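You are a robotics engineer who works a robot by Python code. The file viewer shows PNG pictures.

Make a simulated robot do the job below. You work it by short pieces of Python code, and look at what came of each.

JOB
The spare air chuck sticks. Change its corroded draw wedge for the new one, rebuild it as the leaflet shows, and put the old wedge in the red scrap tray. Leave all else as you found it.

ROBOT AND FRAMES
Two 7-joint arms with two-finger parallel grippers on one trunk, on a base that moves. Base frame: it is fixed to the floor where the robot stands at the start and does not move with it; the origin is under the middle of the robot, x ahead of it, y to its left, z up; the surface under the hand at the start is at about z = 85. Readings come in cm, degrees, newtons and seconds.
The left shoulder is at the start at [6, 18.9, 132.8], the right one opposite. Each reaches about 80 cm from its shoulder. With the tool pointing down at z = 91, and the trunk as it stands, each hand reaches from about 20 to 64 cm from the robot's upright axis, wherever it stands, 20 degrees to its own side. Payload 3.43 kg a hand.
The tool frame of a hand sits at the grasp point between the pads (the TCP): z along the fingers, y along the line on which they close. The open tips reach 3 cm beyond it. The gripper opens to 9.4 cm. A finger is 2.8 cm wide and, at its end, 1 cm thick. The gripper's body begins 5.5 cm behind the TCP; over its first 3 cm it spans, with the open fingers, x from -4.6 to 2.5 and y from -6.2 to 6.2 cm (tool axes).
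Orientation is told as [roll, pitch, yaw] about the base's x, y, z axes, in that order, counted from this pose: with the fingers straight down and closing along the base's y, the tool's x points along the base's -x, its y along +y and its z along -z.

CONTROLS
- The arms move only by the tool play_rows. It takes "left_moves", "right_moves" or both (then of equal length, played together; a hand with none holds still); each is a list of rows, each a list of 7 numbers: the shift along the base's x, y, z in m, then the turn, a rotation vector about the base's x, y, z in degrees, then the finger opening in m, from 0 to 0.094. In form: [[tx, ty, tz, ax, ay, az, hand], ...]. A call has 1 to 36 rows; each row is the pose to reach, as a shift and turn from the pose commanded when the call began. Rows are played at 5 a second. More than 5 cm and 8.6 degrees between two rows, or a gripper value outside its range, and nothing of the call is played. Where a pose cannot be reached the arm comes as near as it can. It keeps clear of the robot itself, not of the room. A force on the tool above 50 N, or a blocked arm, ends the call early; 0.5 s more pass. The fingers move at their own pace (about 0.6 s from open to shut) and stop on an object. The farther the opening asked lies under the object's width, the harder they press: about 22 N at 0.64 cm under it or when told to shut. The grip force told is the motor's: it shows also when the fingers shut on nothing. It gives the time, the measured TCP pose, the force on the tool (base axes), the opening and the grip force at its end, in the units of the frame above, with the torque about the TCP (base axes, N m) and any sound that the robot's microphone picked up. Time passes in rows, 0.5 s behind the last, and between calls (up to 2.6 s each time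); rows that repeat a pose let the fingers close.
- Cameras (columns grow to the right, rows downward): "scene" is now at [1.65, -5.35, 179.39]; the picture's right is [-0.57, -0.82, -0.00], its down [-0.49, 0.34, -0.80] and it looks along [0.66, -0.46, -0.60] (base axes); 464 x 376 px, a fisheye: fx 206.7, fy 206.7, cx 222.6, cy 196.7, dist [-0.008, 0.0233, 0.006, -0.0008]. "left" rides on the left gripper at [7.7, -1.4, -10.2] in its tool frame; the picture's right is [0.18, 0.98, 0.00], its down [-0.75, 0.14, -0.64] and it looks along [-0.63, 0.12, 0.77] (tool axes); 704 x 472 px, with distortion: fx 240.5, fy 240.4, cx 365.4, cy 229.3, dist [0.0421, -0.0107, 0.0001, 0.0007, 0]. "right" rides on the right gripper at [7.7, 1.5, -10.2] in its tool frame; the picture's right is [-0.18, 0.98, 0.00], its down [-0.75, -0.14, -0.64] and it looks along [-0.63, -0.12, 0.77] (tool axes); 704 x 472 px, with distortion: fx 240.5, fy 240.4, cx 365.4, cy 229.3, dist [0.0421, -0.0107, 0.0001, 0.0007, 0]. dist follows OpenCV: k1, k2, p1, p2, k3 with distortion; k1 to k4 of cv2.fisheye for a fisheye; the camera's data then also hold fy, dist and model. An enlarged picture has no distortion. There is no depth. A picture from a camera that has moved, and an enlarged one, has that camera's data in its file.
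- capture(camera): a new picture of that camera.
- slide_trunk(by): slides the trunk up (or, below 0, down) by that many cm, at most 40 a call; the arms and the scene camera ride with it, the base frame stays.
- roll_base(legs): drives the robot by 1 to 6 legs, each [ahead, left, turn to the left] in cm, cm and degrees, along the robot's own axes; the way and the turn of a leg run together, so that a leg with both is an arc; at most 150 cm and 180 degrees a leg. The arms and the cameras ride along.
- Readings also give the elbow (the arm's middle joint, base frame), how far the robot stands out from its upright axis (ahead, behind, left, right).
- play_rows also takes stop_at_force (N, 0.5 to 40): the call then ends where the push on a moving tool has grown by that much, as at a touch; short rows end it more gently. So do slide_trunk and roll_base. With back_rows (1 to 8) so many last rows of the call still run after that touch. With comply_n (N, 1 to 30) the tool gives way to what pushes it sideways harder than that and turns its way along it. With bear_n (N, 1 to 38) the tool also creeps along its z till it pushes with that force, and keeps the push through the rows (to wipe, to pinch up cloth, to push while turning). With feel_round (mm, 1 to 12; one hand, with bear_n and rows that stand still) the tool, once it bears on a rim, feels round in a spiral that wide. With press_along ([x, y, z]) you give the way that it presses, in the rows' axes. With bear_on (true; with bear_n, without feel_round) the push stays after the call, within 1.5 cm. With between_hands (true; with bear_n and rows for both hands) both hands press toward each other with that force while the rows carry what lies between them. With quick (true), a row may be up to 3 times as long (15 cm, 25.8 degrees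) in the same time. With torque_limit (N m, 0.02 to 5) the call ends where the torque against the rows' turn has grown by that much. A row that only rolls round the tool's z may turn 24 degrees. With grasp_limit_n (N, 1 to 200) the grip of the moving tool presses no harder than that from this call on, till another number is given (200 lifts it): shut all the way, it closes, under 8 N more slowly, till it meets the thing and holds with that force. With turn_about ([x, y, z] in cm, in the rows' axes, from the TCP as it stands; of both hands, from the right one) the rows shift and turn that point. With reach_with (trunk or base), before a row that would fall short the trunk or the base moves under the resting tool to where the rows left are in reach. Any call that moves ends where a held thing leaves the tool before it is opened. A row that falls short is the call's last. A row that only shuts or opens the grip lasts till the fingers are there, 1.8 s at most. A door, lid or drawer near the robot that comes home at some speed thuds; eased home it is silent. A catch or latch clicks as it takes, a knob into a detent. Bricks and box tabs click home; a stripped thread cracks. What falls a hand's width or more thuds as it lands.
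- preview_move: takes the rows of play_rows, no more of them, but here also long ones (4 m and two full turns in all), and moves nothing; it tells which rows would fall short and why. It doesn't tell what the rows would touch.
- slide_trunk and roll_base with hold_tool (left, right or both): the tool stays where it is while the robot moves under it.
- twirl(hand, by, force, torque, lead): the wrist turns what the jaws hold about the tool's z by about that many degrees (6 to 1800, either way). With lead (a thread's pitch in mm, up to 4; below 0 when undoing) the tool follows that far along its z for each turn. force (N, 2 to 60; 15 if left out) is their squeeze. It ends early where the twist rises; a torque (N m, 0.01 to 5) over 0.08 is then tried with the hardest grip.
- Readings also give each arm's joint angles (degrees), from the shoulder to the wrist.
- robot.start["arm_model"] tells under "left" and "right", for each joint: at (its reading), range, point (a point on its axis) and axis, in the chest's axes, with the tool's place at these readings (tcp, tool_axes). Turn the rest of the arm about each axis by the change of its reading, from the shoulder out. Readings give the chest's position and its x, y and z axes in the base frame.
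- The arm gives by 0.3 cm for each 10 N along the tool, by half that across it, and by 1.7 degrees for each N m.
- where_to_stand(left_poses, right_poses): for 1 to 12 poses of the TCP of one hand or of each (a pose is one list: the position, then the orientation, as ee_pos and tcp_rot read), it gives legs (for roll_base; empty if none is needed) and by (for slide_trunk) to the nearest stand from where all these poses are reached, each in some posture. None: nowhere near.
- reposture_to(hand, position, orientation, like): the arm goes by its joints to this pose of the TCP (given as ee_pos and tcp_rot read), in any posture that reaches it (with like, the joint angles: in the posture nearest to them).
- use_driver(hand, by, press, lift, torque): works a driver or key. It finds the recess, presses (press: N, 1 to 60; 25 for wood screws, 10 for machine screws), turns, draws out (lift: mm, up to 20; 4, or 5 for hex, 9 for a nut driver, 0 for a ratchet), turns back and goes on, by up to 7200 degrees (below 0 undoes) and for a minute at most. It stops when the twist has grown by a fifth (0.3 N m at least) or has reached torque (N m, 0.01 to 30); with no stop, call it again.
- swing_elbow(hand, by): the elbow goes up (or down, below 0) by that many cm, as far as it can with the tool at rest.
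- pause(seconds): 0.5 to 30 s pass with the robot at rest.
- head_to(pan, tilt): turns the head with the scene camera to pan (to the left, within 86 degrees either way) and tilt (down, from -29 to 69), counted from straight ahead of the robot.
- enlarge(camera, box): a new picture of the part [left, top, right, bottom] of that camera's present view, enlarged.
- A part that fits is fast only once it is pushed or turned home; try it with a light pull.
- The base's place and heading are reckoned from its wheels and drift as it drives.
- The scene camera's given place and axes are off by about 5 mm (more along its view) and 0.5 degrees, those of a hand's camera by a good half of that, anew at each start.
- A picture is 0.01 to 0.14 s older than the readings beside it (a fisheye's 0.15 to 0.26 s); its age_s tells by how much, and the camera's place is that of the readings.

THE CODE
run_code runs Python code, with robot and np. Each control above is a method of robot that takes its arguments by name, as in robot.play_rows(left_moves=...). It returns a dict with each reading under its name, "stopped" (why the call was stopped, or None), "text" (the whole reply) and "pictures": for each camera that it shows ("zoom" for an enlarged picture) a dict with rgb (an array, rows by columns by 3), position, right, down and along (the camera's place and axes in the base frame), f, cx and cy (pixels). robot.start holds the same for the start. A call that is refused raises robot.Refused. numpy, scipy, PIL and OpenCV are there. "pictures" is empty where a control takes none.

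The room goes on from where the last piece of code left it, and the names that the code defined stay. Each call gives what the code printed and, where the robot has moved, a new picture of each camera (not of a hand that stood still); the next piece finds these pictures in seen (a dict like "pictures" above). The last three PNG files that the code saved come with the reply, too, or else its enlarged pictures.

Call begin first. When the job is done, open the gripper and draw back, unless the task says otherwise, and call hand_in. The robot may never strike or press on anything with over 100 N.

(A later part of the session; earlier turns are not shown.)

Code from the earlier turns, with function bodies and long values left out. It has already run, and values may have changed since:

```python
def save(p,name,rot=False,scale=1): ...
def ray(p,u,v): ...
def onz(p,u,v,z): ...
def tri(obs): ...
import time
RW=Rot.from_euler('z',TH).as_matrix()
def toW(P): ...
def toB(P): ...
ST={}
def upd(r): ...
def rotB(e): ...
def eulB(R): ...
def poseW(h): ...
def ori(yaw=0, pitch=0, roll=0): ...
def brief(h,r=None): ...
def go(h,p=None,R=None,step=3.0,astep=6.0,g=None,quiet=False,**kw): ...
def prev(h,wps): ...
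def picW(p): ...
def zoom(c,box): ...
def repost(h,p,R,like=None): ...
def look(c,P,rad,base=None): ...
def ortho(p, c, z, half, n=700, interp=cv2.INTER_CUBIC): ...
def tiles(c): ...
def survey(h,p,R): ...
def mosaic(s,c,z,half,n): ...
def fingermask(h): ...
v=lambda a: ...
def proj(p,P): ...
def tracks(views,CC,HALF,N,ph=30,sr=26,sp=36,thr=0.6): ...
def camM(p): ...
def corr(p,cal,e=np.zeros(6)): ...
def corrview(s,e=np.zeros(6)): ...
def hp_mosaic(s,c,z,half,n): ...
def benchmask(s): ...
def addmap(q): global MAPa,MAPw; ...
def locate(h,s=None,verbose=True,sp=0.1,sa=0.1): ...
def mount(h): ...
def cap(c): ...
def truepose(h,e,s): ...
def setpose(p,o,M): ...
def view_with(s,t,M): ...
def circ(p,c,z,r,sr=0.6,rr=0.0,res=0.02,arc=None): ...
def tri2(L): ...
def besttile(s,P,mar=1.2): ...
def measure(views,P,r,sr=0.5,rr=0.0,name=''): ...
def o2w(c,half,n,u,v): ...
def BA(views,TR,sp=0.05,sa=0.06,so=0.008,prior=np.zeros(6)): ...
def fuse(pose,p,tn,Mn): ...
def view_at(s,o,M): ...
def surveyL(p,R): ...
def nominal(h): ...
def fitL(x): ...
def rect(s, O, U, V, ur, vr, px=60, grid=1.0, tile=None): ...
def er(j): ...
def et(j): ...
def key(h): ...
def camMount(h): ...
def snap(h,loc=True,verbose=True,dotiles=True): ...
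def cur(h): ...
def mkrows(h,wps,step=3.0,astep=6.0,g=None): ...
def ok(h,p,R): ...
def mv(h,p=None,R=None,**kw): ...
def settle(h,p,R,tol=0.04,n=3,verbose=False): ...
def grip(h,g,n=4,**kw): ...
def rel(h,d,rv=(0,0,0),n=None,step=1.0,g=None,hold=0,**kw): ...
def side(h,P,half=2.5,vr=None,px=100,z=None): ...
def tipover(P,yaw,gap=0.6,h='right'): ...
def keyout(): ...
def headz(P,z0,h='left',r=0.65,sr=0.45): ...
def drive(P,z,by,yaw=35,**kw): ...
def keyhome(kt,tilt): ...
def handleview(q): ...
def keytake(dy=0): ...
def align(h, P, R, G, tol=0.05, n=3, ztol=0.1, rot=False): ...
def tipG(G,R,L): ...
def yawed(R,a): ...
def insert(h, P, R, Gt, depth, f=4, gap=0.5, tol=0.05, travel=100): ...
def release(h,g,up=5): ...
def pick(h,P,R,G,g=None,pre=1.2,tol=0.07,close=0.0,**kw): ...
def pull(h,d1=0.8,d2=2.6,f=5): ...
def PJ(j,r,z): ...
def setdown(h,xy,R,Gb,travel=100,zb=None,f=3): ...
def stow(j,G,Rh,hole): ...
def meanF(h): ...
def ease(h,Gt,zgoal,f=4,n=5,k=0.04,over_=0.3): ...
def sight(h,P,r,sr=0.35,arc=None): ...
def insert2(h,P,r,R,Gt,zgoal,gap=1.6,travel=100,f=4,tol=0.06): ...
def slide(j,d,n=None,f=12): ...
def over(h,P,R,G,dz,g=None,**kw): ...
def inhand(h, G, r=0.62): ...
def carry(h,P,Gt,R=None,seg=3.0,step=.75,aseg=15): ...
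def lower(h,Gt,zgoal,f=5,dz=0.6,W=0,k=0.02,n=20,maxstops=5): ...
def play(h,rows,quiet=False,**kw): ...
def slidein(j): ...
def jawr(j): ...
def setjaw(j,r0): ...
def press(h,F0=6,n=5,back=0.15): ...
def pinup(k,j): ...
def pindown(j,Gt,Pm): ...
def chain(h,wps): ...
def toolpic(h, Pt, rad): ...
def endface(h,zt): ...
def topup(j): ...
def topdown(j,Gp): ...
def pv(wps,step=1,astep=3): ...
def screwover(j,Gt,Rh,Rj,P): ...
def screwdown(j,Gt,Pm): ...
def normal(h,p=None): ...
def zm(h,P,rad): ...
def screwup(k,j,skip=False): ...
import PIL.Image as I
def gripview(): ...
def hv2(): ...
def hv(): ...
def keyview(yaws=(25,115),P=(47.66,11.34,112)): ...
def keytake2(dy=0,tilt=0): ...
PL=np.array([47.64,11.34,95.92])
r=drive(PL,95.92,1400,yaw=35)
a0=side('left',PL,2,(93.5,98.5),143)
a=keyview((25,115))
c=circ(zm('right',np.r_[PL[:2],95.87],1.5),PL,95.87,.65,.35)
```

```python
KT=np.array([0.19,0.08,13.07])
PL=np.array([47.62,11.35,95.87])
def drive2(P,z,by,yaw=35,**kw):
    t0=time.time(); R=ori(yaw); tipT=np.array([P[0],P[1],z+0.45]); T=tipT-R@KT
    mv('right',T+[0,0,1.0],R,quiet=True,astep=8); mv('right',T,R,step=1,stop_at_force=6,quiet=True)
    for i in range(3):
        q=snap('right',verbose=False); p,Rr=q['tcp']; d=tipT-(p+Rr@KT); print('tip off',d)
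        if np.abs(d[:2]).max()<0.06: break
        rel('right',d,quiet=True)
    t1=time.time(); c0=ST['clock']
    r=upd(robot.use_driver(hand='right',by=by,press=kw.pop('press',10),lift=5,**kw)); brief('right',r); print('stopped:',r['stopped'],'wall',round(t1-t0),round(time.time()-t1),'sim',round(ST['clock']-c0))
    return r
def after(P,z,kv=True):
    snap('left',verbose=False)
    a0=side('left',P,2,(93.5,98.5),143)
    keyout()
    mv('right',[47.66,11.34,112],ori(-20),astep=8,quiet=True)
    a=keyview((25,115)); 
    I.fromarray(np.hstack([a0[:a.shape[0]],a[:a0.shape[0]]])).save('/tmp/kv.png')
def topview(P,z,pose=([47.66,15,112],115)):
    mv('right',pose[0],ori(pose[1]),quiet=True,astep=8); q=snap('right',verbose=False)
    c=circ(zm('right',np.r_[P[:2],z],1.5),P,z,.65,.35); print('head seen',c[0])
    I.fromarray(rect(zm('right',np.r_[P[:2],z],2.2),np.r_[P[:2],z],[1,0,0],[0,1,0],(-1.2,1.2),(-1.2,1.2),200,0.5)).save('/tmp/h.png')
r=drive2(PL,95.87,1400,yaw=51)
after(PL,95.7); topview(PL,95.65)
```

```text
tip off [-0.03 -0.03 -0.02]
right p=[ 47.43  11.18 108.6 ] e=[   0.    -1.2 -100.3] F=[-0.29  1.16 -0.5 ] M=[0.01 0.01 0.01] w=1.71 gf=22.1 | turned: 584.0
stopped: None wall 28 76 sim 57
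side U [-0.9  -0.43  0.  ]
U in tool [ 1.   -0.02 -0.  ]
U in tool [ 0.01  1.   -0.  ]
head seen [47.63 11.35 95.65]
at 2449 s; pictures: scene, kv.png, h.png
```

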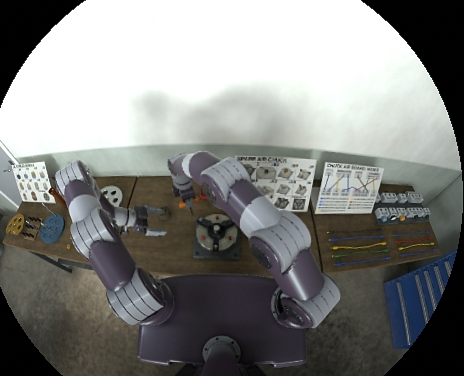

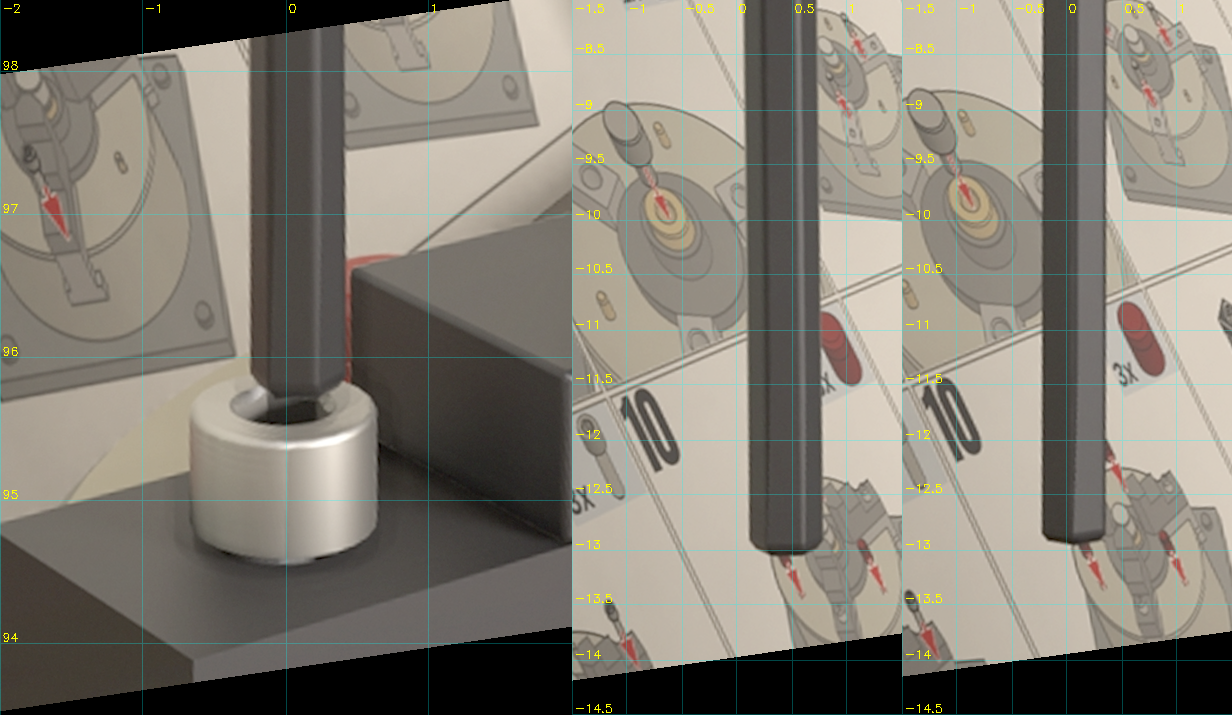

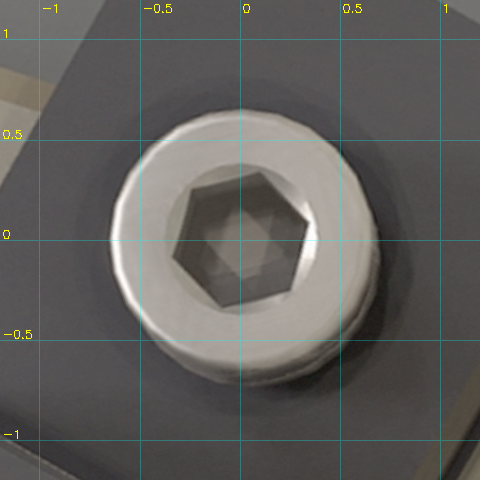

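```python
KT=np.array([0.44,0.07,12.94])
PL=np.array([47.63,11.35,95.63])
r=drive2(PL,95.63,700,yaw=75)
after(PL,95.55); topview(PL,95.55)
```

```text
tip off [-0.07 -0.15 -0.06]
tip off [-0.01 -0.06  0.07]
tip off [-0.01  0.   -0.03]
right p=[ 47.64  10.95 107.81] e=[  0.1  -1.5 -91.6] F=[-0.65 -0.68  0.3 ] M=[-0.04  0.04  0.02] w=1.71 gf=22.3 STOP=the twist has grown | turned: 182.0 | stopped: the twist has grown
stopped: the twist has grown wall 113 66 sim 38
side U [-0.9  -0.43  0.  ]
U in tool [ 1.   -0.01  0.  ]
U in tool [0.01 1.   0.  ]
head seen [47.66 11.28 95.55]
at 2501 s; pictures: scene, kv.png, h.png
```

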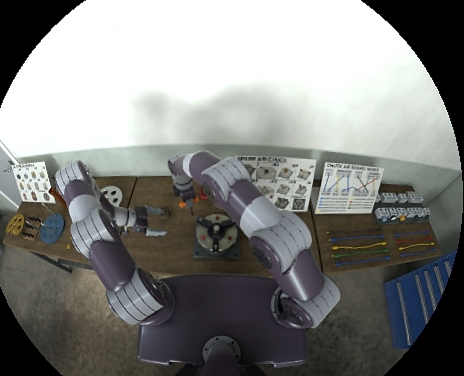

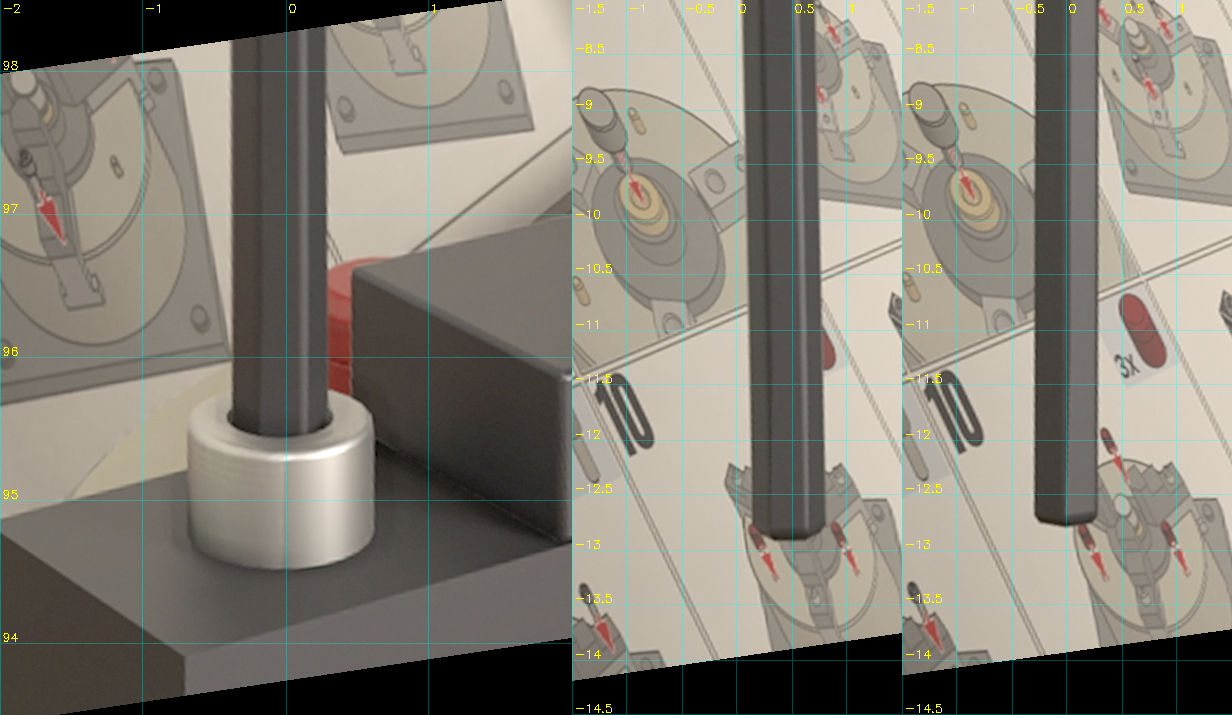

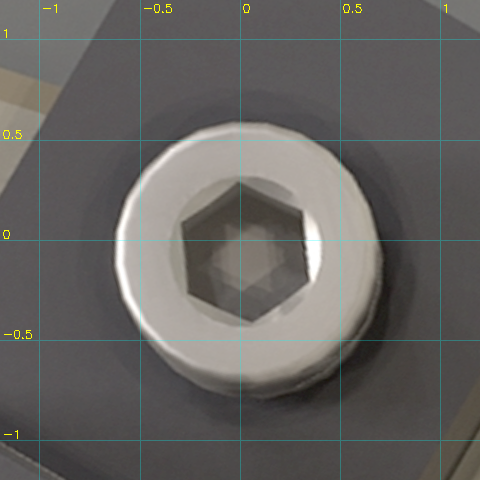

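```python
KT=np.array([0.47,0.0,12.8])
PL=np.array([47.65,11.31,95.52])
def keyin(P,yaw):
    R=ori(yaw); tipT=np.array(P)+[0,0,0.3]; T=tipT-R@KT
    mv('right',T+[0,0,1.0],R,quiet=True,astep=8); mv('right',T,R,step=1,stop_at_force=6,quiet=True)
    for i in range(3):
        q=snap('right',verbose=False); p,Rr=q['tcp']; d=tipT-(p+Rr@KT); print('tip off',d)
        if np.abs(d[:2]).max()<0.05: break
        rel('right',d,quiet=True)
    r=rel('right',[0,0,-1.0],step=.15,stop_at_force=5,quiet=True); F=meanF('right')
    p,Rr=cur('right'); print('tip',p+Rr@KT,F,r.get('stopped'))
keyin(PL,91)
snap('left',verbose=False); I.fromarray(side('left',PL,2,(93.5,98.5),143)).save('/tmp/sd.png')
```

```text
tip off [ 0.03  0.02 -0.01]
tip [47.59 11.33 95.09] [-0.49 -0.21 -0.02] stopped in row 7 (right hand): the force on the tool changed by as much as was asked; the commanded pose now lies on the row's line, as far along as the tool got
side U [-0.9  -0.43  0.  ]
at 2505 s; pictures: scene, right, sd.png
```

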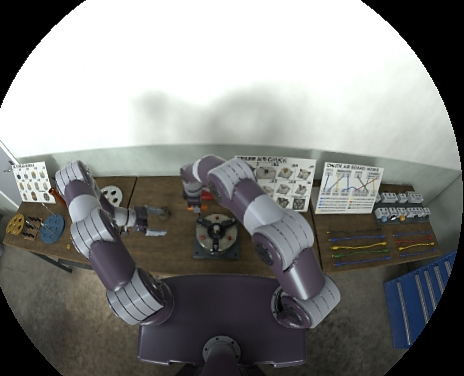

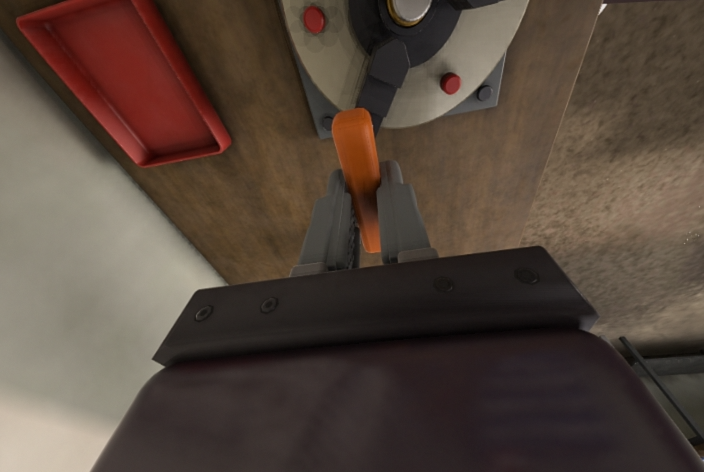

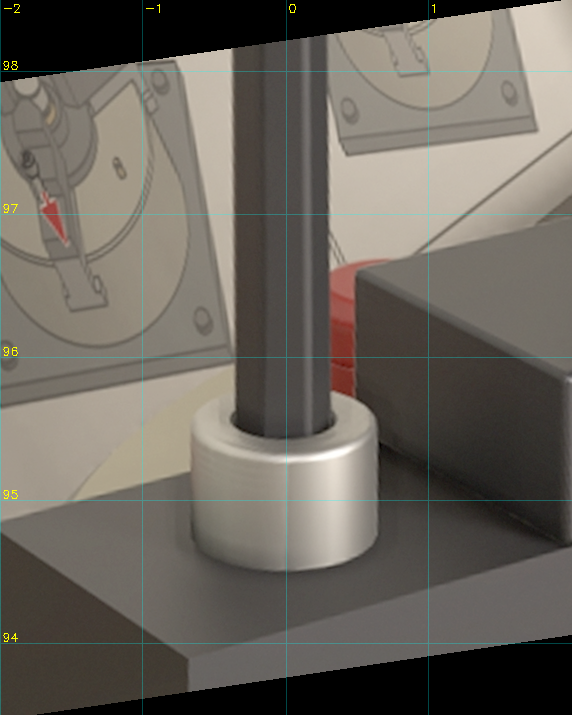

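```python
def turnkey(deg,step=3,**kw):
    p,R=cur('right'); ta=RW@(R@KT); n=max(1,int(np.ceil(abs(deg)/step)))
    rows=[[0,0,0,0,0,deg*k/n,0.0] for k in range(1,n+1)]
    return play('right',rows,True,turn_about=[float(x) for x in ta],**kw)
def snug(lim=0.55,n=14,st=3):
    tot=0
    for i in range(n):
        r=turnkey(-st); tot+=st; p,R=cur('right')
        M=np.array(ST['right_moment'])@RW; F=np.array(ST['right_force'])@RW
        print(tot,'yaw %.1f'%eulB(R)[2],'M',M,'F',F,'w',ST['right_grip_width'],ST['right_grip_force'],r.get('stopped'))
        if abs(M[2])>=lim or ST['right_grip_width']>1.95: break
    return tot
tot=snug()
I.fromarray(hv()).save('/tmp/hv.png')
```

```text
3 yaw 88.0 M [0.08 0.06 0.12] F [-1.02 -0.46  0.1 ] w 1.71 21.9 None
6 yaw 85.3 M [0.09 0.06 0.26] F [-2.47 -0.83 -1.1 ] w 1.71 21.9 None
9 yaw 82.7 M [0.02 0.03 0.32] F [ 0.56 -0.58  0.3 ] w 1.71 21.6 None
12 yaw 79.5 M [-0.    0.05  0.32] F [-1.91 -1.    0.  ] w 1.71 21.9 None
15 yaw 76.6 M [0.16 0.02 0.35] F [-0.    0.82 -0.2 ] w 1.72 22.4 None
18 yaw 73.0 M [ 0.24 -0.04  0.26] F [ 1.21 -0.31 -0.8 ] w 1.72 22.1 None
21 yaw 69.8 M [ 0.27 -0.04  0.36] F [-0.51  1.21 -0.5 ] w 1.72 22.4 None
24 yaw 67.1 M [ 0.08 -0.05  0.37] F [-1.17  0.94  0.6 ] w 1.72 22.1 None
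27 yaw 64.2 M [0.19 0.01 0.43] F [-0.73 -0.39  0.5 ] w 1.72 21.9 None
30 yaw 61.0 M [0.23 0.04 0.43] F [-1.14  0.02  0.  ] w 1.72 21.8 None
33 yaw 58.2 M [ 0.17 -0.08  0.48] F [-1.31  0.29 -0.5 ] w 1.72 22.1 None
36 yaw 54.9 M [ 0.13 -0.06  0.45] F [-1.68  2.16  1.  ] w 1.72 22.1 None
39 yaw 51.9 M [ 0.11 -0.08  0.49] F [-1.84  0.77  0.5 ] w 1.72 21.2 None
42 yaw 49.0 M [ 0.13 -0.03  0.5 ] F [-2.16  0.39  3.1 ] w 1.72 22.3 None
at 2514 s; pictures: scene, right, hv.png
```

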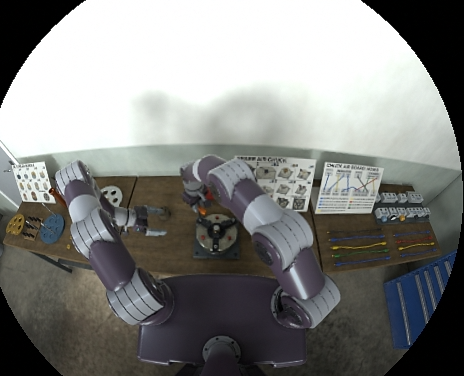

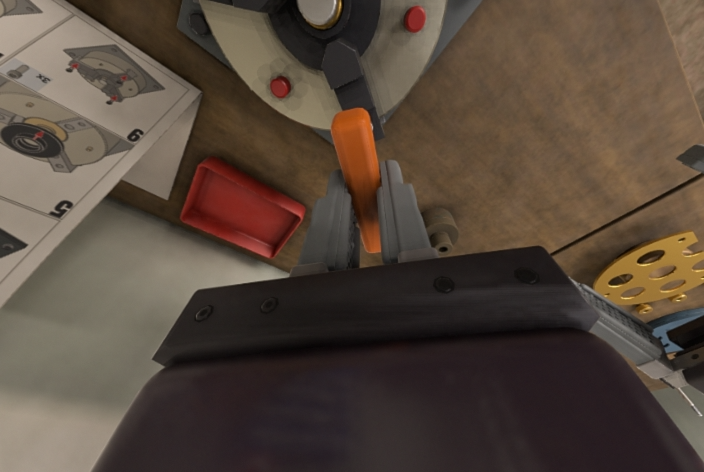

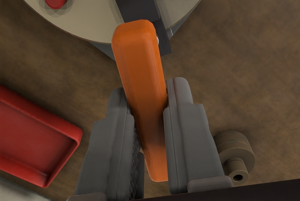

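```python
tot=snug(lim=0.7,n=14)
I.fromarray(hv()).save('/tmp/hv.png')
```

```text
3 yaw 46.4 M [0.06 0.   0.53] F [-1.99  1.36  1.5 ] w 1.72 22.2 None
6 yaw 43.3 M [-0.01  0.01  0.56] F [-3.32  0.51  2.7 ] w 1.74 22.6 None
9 yaw 40.1 M [ 0.08 -0.02  0.53] F [-1.58  1.36  0.7 ] w 1.74 22.1 None
12 yaw 37.2 M [ 0.09 -0.06  0.57] F [-1.36  1.31 -0.2 ] w 1.74 22.3 None
15 yaw 34.4 M [ 0.07 -0.06  0.61] F [-2.4   2.59  1.5 ] w 1.74 22.3 None
18 yaw 31.4 M [ 0.13 -0.05  0.62] F [-0.9   1.11 -0.6 ] w 1.74 21.9 None
21 yaw 28.4 M [ 0.08 -0.05  0.63] F [-2.02  1.87 -0.5 ] w 1.74 22.1 None
24 yaw 25.4 M [ 0.19 -0.02  0.67] F [-1.38  0.99 -0.5 ] w 1.74 22.5 None
27 yaw 22.3 M [ 0.06 -0.03  0.68] F [-1.34  1.21  0.5 ] w 1.75 22.2 None
30 yaw 19.2 M [ 0.05 -0.02  0.68] F [-2.43  3.51  0.1 ] w 1.75 22.5 None
33 yaw 16.3 M [0.15 0.01 0.69] F [-2.86  1.14  1.  ] w 1.75 21.7 None
36 yaw 13.2 M [0.02 0.11 0.74] F [-1.43  2.01  0.7 ] w 1.75 22.3 None
at 2521 s; pictures: scene, right, hv.png
```

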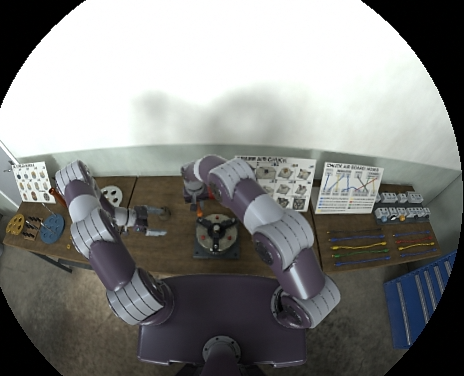

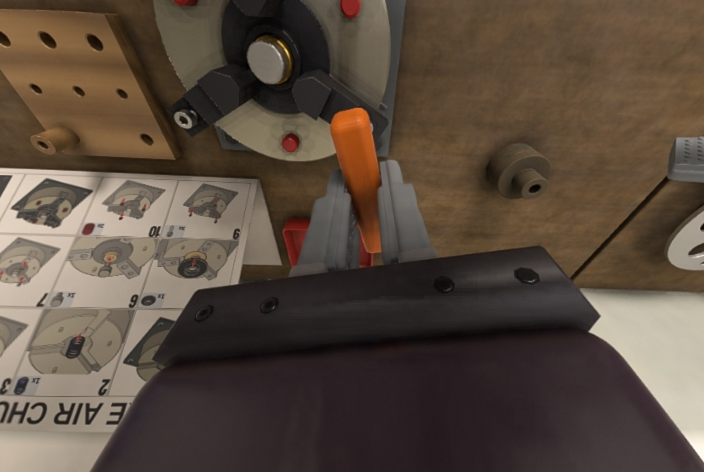

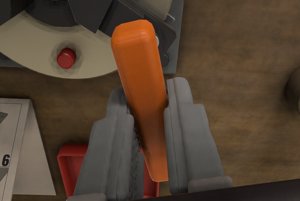

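```python
def unload():
    for i in range(4):
        turnkey(2,step=2); M=np.array(ST['right_moment'])@RW; print('M',M)
        if M[2]<0.15: break
    keyout()
unload()
mv('right',[47.66,11.34,112],ori(25),astep=8,quiet=True)
a=keyview((115,25)); I.fromarray(a).save('/tmp/kv.png')
PF=np.array([34.31,3.83,96.15])
topview(PF,96.15,([41,3.8,112.5],0))
print(ST['right_joint angles'])
```

```text
M [0.15 0.14 0.27]
M [0.07 0.11 0.01]
U in tool [0.02 1.   0.  ]
U in tool [ 1.   -0.01 -0.  ]
head seen [34.3   3.82 96.15]
[-32.4, 29.8, 33.1, 84.1, 0.6, 32.9, 31.7]
at 2533 s; pictures: scene, right, kv.png, h.png
```

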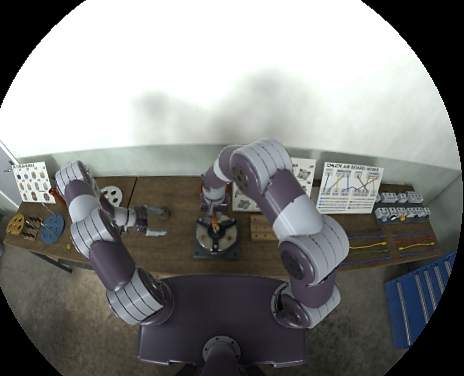

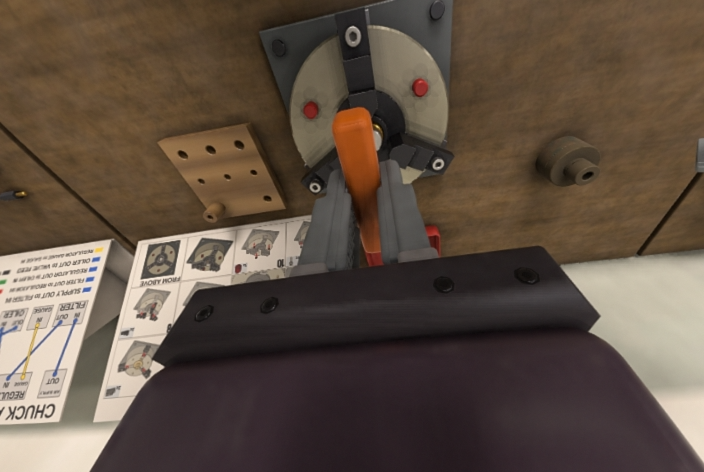

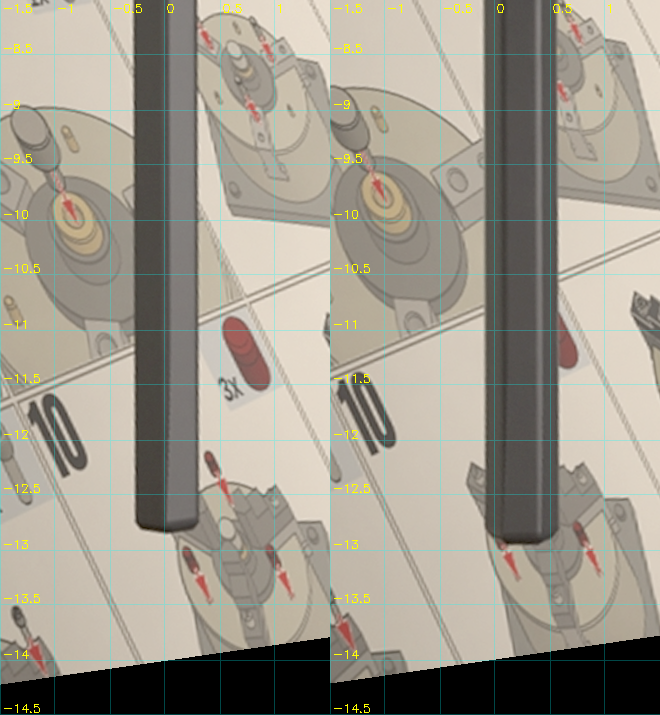

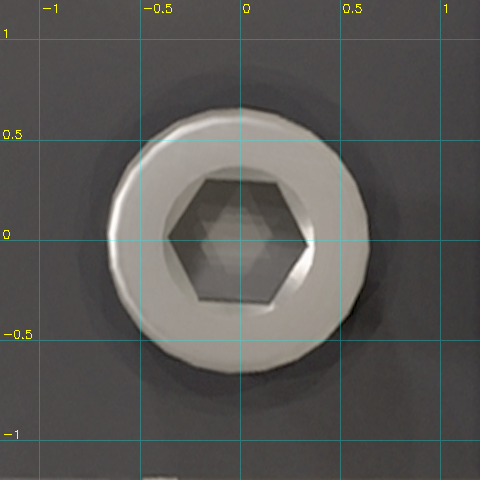

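```python
KT=np.array([0.25,0.02,12.83])
PF=np.array([34.30,3.82,96.15])
r=drive2(PF,96.15,1500,yaw=57)
print(ST['right_joint angles'])
after(PF,95.9); topview(PF,95.9,([41,3.8,112.5],0))
```

```text
tip off [-0.04 -0.02 -0.07]
right p=[ 34.34   3.5  109.15] e=[ -0.3  -0.8 -98.2] F=[ 0.46  0.22 -1.1 ] M=[0.01 0.   0.  ] w=1.71 gf=21.9 | turned: 111.0
stopped: None wall 26 89 sim 61
[-38.3, 26.4, 40.3, 91.9, -0.8, 22.0, 137.7]
side U [-1.  0.  0.]
U in tool [ 1.   -0.01 -0.  ]
U in tool [ 0.01  1.   -0.  ]
head seen [34.3   3.81 95.9 ]
at 2610 s; pictures: scene, kv.png, h.png
```

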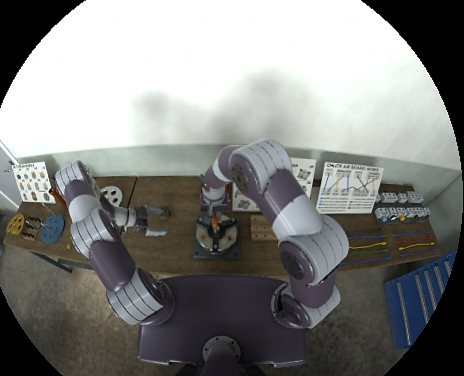

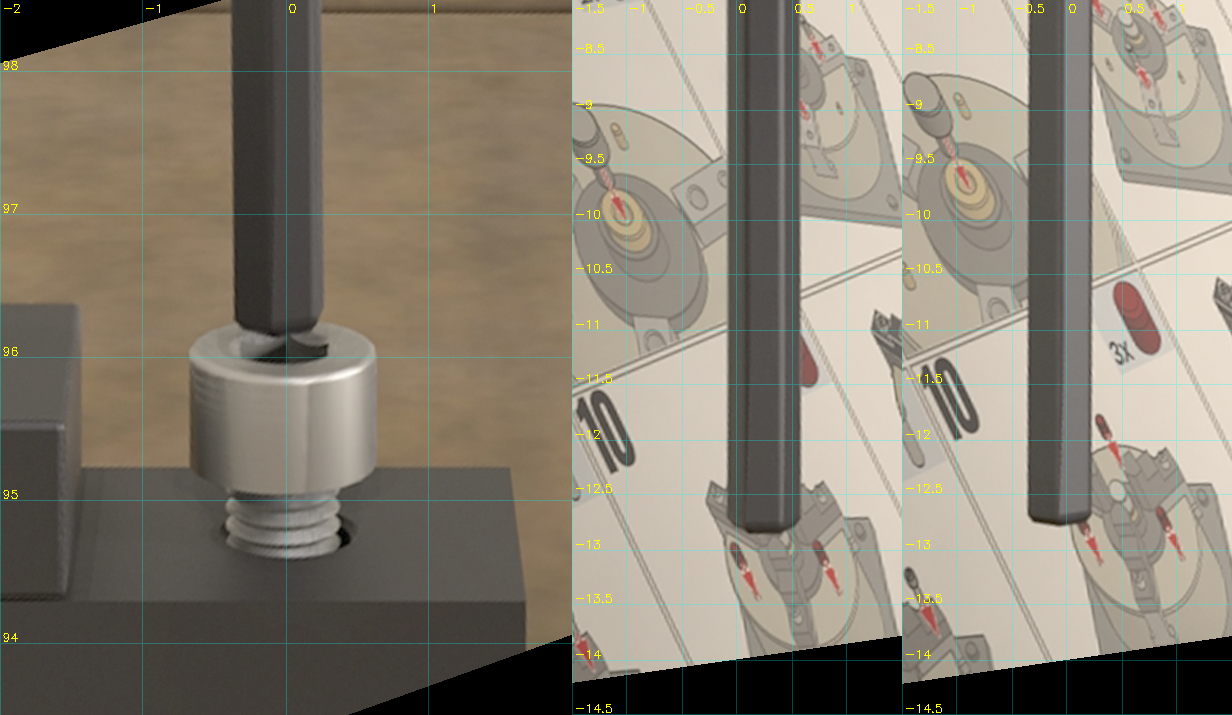

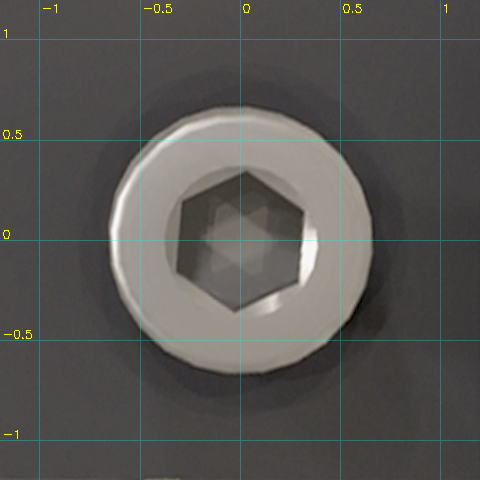

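```python
KT=np.array([0.25,-0.03,12.78])
def keyin(P,yaw,al=0.05):
    R=ori(yaw); tipT=np.array(P)+[0,0,0.35]; T=tipT-R@KT
    p=cur('right')[0]
    mv('right',T+[0,0,1.0],R,quiet=True,astep=8); mv('right',T,R,step=1,stop_at_force=6,quiet=True)
    for i in range(4):
        q=snap('right',verbose=False); p,Rr=q['tcp']; d=tipT-(p+Rr@KT)
        if np.abs(d[:2]).max()<al or i==3: break
        rel('right',d,quiet=True)
    print(' tip off',d,'yaw',eulB(Rr))
    r=rel('right',[0,0,-1.05],step=.15,stop_at_force=5,quiet=True); F=meanF('right')
    p,Rr=cur('right'); t=p+Rr@KT; print(' tip',t,'depth %.2f'%(P[2]-t[2]),F,'stop' if r.get('stopped') else 'no stop')
    return t[2]
def stroke(deg,pitch=0.15,tl=0.3):
    p,R=cur('right'); y0=eulB(R)[2]; ta=RW@(R@KT); n=int(np.ceil(deg/8))
    rows=[[0,0,-pitch/100*deg*k/n/360,0,0,-deg*k/n,0.0] for k in range(1,n+1)]
    r=play('right',rows,True,turn_about=[float(x) for x in ta],torque_limit=tl)
    p,R=cur('right'); y1=eulB(R)[2]; M=np.array(ST['right_moment'])@RW; F=np.array(ST['right_force'])@RW
    print(' turned %.0f to yaw %.1f'%((y0-y1)%360,y1),'tip',p+R@KT,'M',M,'F',F,r.get('stopped'))
    return (y0-y1)%360,y1,r.get('stopped')
PF=np.array([34.29,3.82,96.03])
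print(ok('right',PF+[0,0,14],ori(145)))
z=keyin(PF,145)
snap('left',verbose=False); ims=[side('left',PF,1.3,(94,97.5),143)]
if PF[2]-z>0.25:
    for k in range(3):
        s=stroke(80)
        if s[2]: break
    ims.append(side('left',PF,1.3,(94,97.5),143))
I.fromarray(np.hstack(ims)).save('/tmp/sd.png')
```

```text
True
 tip off [-0.03  0.01  0.03] yaw [  0.09  -0.14 145.09]
 tip [33.99  3.95 95.47] depth 0.56 [ 0.13 -0.33 -0.91] stop
side U [-1.  0.  0.]
 turned 80 to yaw 64.9 tip [34.19  3.78 95.58] M [-0.01 -0.19  0.02] F [ 1.97 -0.85  2.3 ] None
 turned 80 to yaw -14.8 tip [34.14  3.78 95.57] M [-0.13  0.2   0.  ] F [-1.28 -1.46 -0.9 ] None
 turned 80 to yaw -94.9 tip [34.19  3.7  95.36] M [-0.17  0.05  0.  ] F [-0.46 -1.04 -1.1 ] None
side U [-1.  0.  0.]
at 2626 s; pictures: scene, right, sd.png
```

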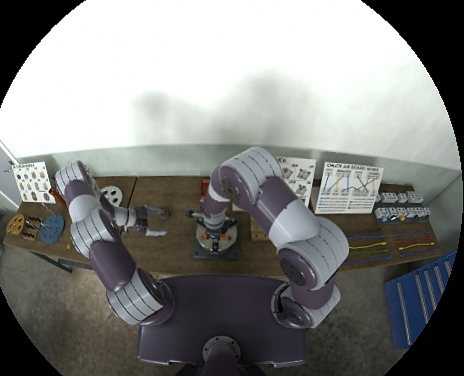

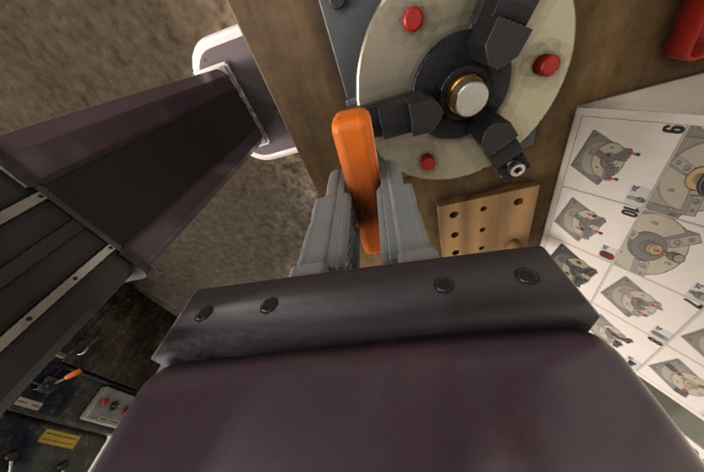

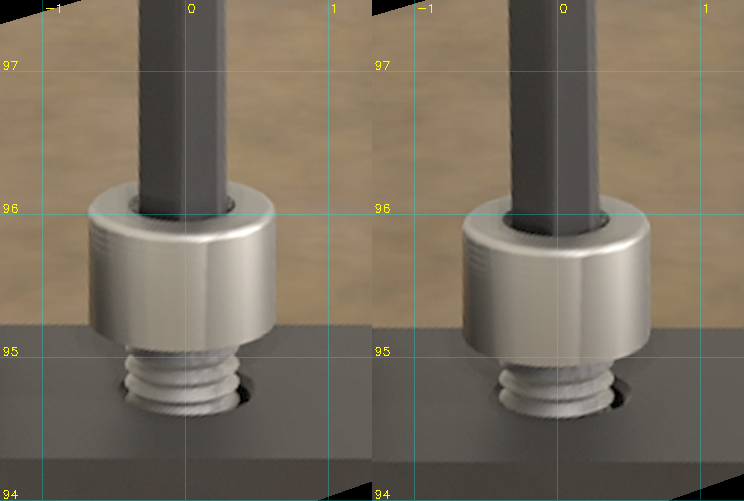

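```python
def strokes(P,y1,n,pitch=0.13):
    P=np.array(P,float); ims=[]
    for i in range(n):
        rel('right',[0,0,1.3],step=.5,stop_at_force=10,quiet=True)
        y0=y1+2+240
        while y0>150: y0-=60
        while y0<90: y0+=60
        # unwind in two parts so that it goes the right way round
        p,R=cur('right'); mv('right',[P[0],P[1],p[2]],ori((y1+y0)/2),astep=8.4,quiet=True)
        z=keyin(P,y0)
        if P[2]-z<0.25: print('NOT IN'); return P,y1,'not in',ims
        st=None
        for k in range(3):
            d,y1,st=stroke(80,pitch); P[2]-=pitch*d/360
            if st: break
        ims.append(side('left',P,1.0,(94.3,96.8),120)); print('head est',P[2])
        if st: return P,y1,st,ims
    return P,y1,None,ims
t0=time.time()
PF[2]=95.94
PF,y1,st,ims=strokes(PF,-94.9,3)
print(time.time()-t0)
I.fromarray(np.hstack(ims)).save('/tmp/sd.png')
```

```text
tip off [0.05 0.02 0.03] yaw [ -0.36   0.02 147.36]
 tip [34.14  3.77 95.51] depth 0.43 [-0.07 -0.16 -0.61] stop
 turned 80 to yaw 67.4 tip [34.25  3.7  95.39] M [0.08 0.04 0.02] F [-0.27  1.89 -0.9 ] None
 turned 80 to yaw -12.5 tip [34.05  3.77 95.44] M [ 0.04 -0.19 -0.02] F [ 1.67 -0.92 -1.2 ] None
 turned 80 to yaw -92.6 tip [34.01  3.8  95.35] M [-0.02  0.25  0.01] F [-0.61 -0.05  2.3 ] None
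side U [-1. -0.  0.]
head est 95.85333333333334
 tip off [0.05 0.13 0.09] yaw [ -0.35   0.02 149.66]
 tip [34.16  3.67 95.7 ] depth 0.15 [ 0.64 -0.06 -0.3 ] stop
NOT IN
220.14752459526062
at 2658 s; pictures: scene, right, sd.png
```

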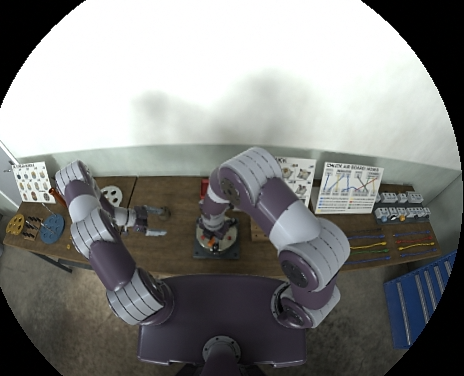

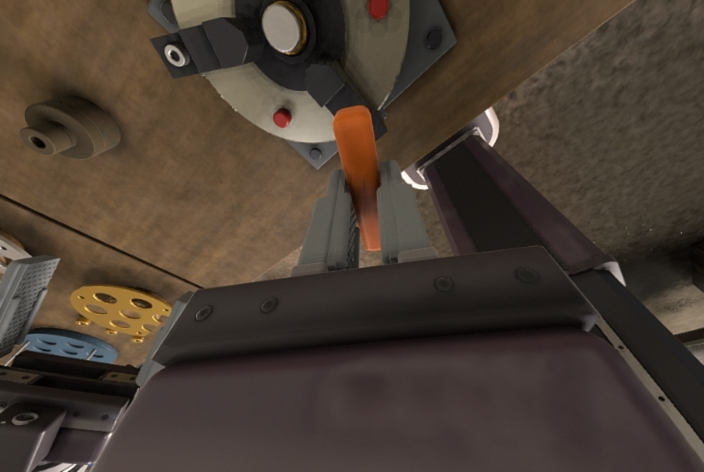

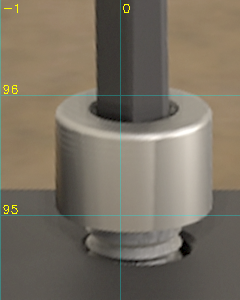

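```python
def feelin():
    r=play('right',[[0,0,0,0,0,0,0.0]]*3,False,bear_n=7,feel_round=2.5)
    p,R=cur('right'); t=p+R@KT; print(' tip',t,meanF('right')); return t[2]
z=feelin()
I.fromarray(side('left',PF,1.3,(94,97.5),143)).save('/tmp/sd.png')
```

```text
right p=[ 33.75   3.75 108.12] e=[ -0.5   0.8 148.5] F=[3.13 0.27 7.  ] M=[-0.11 -0.31  0.01] w=1.72 gf=21.9 | left_mean force: [-0.01, 0.05, -0.04] | right_mean force: [0.01, -0.05, 6.32] | right joints allow a turn about the tool's z of: [280.0, -60.0] | the right tool went since the first touch: [-0.18, 0.03, -0.3]
 tip [34.19  3.64 95.35] [ 2.09 -0.4   6.45]
side U [-1.  0.  0.]
at 2676 s; pictures: scene, right, sd.png
```

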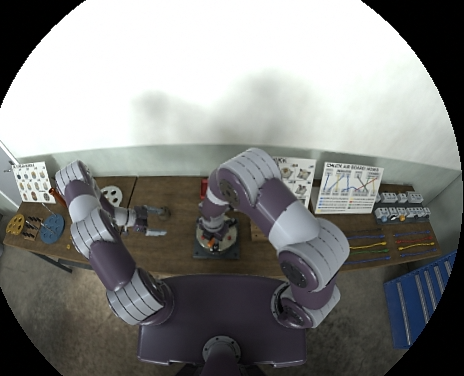

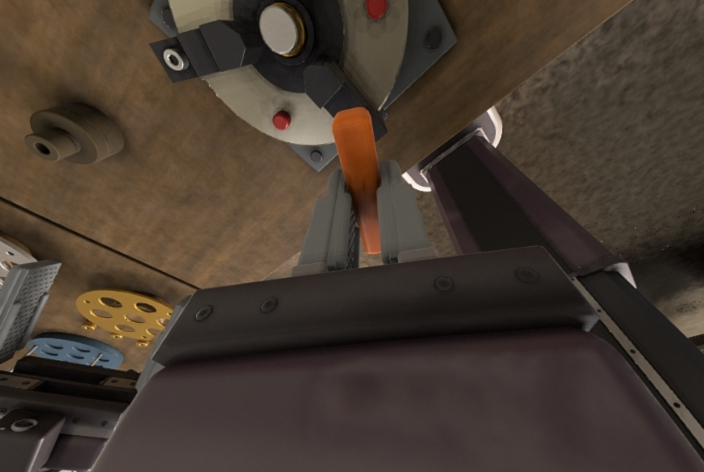

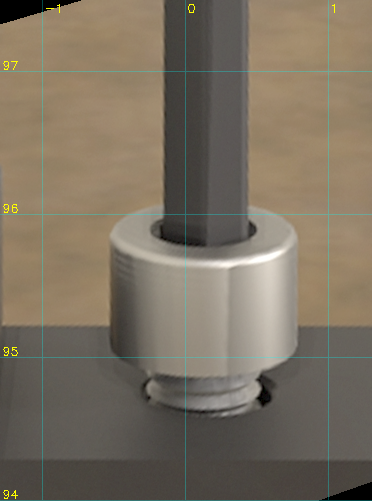

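```python
print(PJ('F',8.8,95.85),PJ('L',8.8,95.85),PJ('R',8.8,95.85))
def scr_left(P):
    z=zm('left',P,2.0); o=z['position']; az=np.degrees(np.arctan2(P[1]-o[1],P[0]-o[0]))
    c=circ(z,P,P[2],0.65,0.4,arc=(az-95,az+95)); return c[0]
PF[2]=95.85
print(scr_left(PF))
for i in range(5):
    rel('right',[0.1,0,0.03 if i<2 else 0],quiet=True); F=meanF('right'); s=scr_left(PF); p,R=cur('right'); print(i,'F',F,'screw',s,'tip',p+R@KT)
    if s[0]>34.40: break
I.fromarray(side('left',PF,1.3,(94,97.5),143)).save('/tmp/sd.png')
```

```text
[34.43  3.77 95.85] [47.66 11.34 95.85] [47.6  -3.91 95.85]
[34.17  3.75 95.85]
0 F [ 0.78 -0.45  4.29] screw [34.17  3.75 95.85] tip [34.19  3.73 95.35]
1 F [-0.28 -0.69  4.74] screw [34.17  3.76 95.85] tip [34.19  3.74 95.35]
2 F [-1.2  -0.45  5.24] screw [34.18  3.76 95.85] tip [34.16  3.71 95.41]
3 F [-1.9  -0.63  5.6 ] screw [34.17  3.75 95.85] tip [34.13  3.76 95.38]
4 F [-2.69  0.23  5.5 ] screw [34.17  3.75 95.85] tip [34.24  3.8  95.45]
side U [-1. -0.  0.]
at 2681 s; pictures: scene, right, sd.png
```

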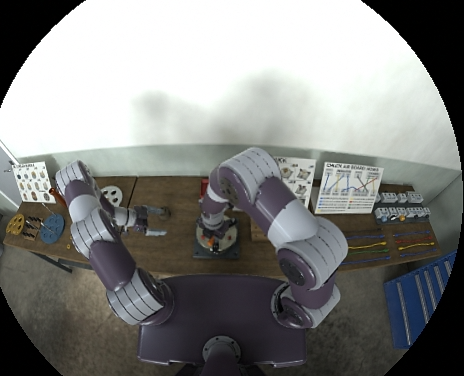

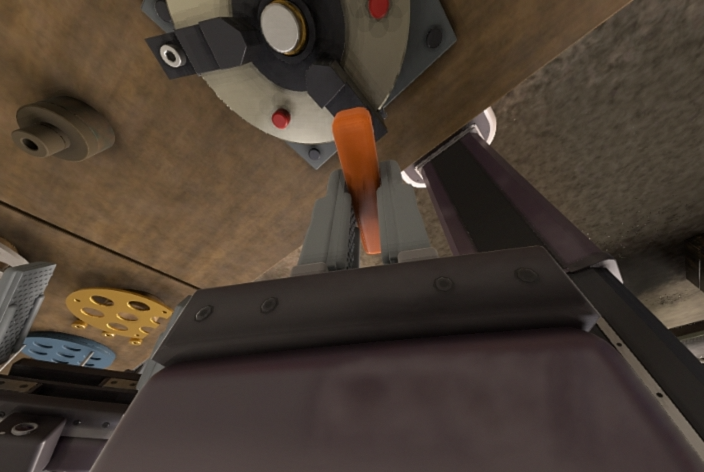

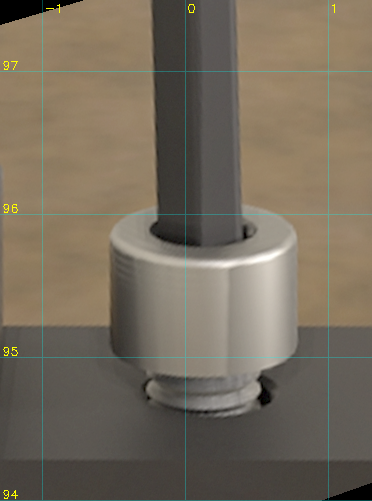

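```python
rel('right',[-0.3,0,0.12],quiet=True); print(meanF('right'))
def strokes(P,y1,n,pitch=0.13,inside=False,track=None):
    P=np.array(P,float); ims=[]
    for i in range(n):
        if not(inside and i==0):
            rel('right',[0,0,1.3],step=.5,stop_at_force=10,quiet=True)
            if track is not None: P=track(P); print(' screw',P)
            y0=y1+2+240
            while y0>152: y0-=60
            while y0<92: y0+=60
            p,R=cur('right'); mv('right',[P[0],P[1],p[2]],ori((y1+y0)/2),astep=8.4,quiet=True)
            for tr in range(3):
                z=keyin(P,y0)
                if P[2]-z>=0.27: break
                rel('right',[0,0,1.0],step=.5,stop_at_force=10,quiet=True)
            else: print('NOT IN'); return P,y0,'not in',ims
            F=meanF('right')
        st=None
        for k in range(3):
            d,y1,st=stroke(80,pitch); P[2]-=pitch*d/360
            if st: break
        ims.append(side('left',P,1.0,(94.3,96.8),120)); print('head est',P[2])
        if st: return P,y1,st,ims
    return P,y1,None,ims
def trackF(P):
    s=scr_left(P); return np.array([s[0],3.81,P[2]])
PF=np.array([34.17,3.81,95.85])
t0=time.time()
PF,y1,st,ims=strokes(PF,148,2,inside=True,track=trackF)
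print(time.time()-t0)
I.fromarray(np.hstack(ims)).save('/tmp/sd.png')
```

```text
[-0.03  0.68 -0.5 ]
 turned 80 to yaw 69.6 tip [34.09  3.7  95.41] M [-0.23  0.04  0.05] F [-0.53 -1.99  3.3 ] None
 turned 80 to yaw -10.5 tip [34.04  3.77 95.43] M [ 0.28  0.29 -0.04] F [-2.5   2.98  1.8 ] None
 turned 80 to yaw -90.2 tip [34.03  3.72 95.32] M [ 0.1  -0.07  0.02] F [0.56 1.07 0.8 ] None
side U [-1.  0.  0.]
head est 95.76340555555555
 screw [34.18  3.81 95.76]
 tip off [ 0.02  0.   -0.08] yaw [ -0.16   0.18 152.08]
 tip [34.03  3.71 95.38] depth 0.38 [-1.42  0.79 -0.37] stop
 turned 80 to yaw 72.1 tip [34.04  3.72 95.28] M [-0.01 -0.17  0.  ] F [ 2.72 -0.14  1.3 ] None
 turned 80 to yaw -8.0 tip [34.09  3.72 95.36] M [-0.08 -0.13  0.  ] F [ 0.87 -0.61  1.8 ] None
 turned 80 to yaw -88.0 tip [34.    3.57 95.29] M [ 0.09 -0.06  0.05] F [ 0.02 -0.1  -1.2 ] None
side U [-1.  0.  0.]
head est 95.67673888888889
117.52333521842957
at 2709 s; pictures: scene, right, sd.png
```

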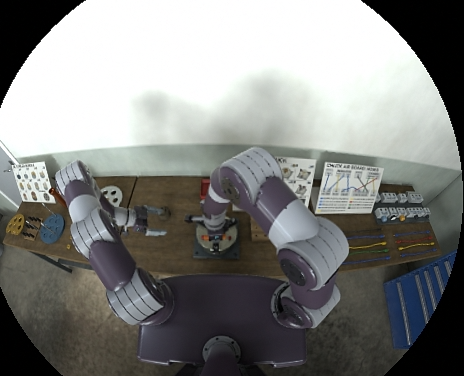

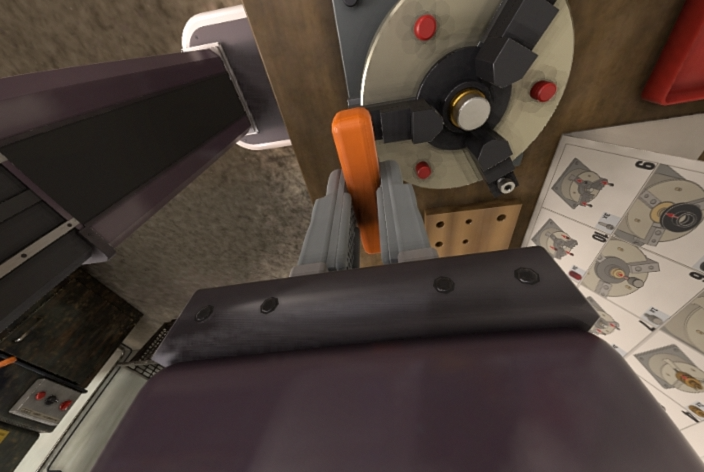

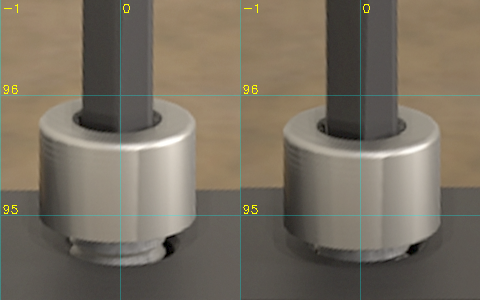

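```python
PF[2]=95.69
t0=time.time()
PF,y1,st,ims=strokes(PF,y1,3,track=trackF)
print(time.time()-t0,st,y1)
I.fromarray(np.hstack(ims)).save('/tmp/sd.png')
```

```text
screw [34.16  3.81 95.69]
 tip off [-0.03  0.01  0.07] yaw [ 0.13 -0.53 94.02]
 tip [34.21  3.88 95.71] depth -0.02 [-0.2  -0.09 -0.71] stop
 tip off [-0.03  0.02 -0.05] yaw [ 0.24  0.05 93.55]
 tip [34.16  3.9  95.76] depth -0.07 [-0.05  0.21  1.34] stop
 tip off [-0.03 -0.01 -0.28] yaw [-0.39 -0.07 94.02]
 tip [34.02  4.   96.22] depth -0.53 [-0.2  -0.35 -0.62] stop
NOT IN
221.020756483078 not in 94.0
Traceback (most recent call last):
  File "code152", line 5, in <module>
    I.fromarray(np.hstack(ims)).save('/tmp/sd.png')
                ~~~~~~~~~^^^^^
ValueError: need at least one array to concatenate
at 2730 s; pictures: scene, right, 6748_zoom.png, 6749_zoom.png, 6750_zoom.png
```

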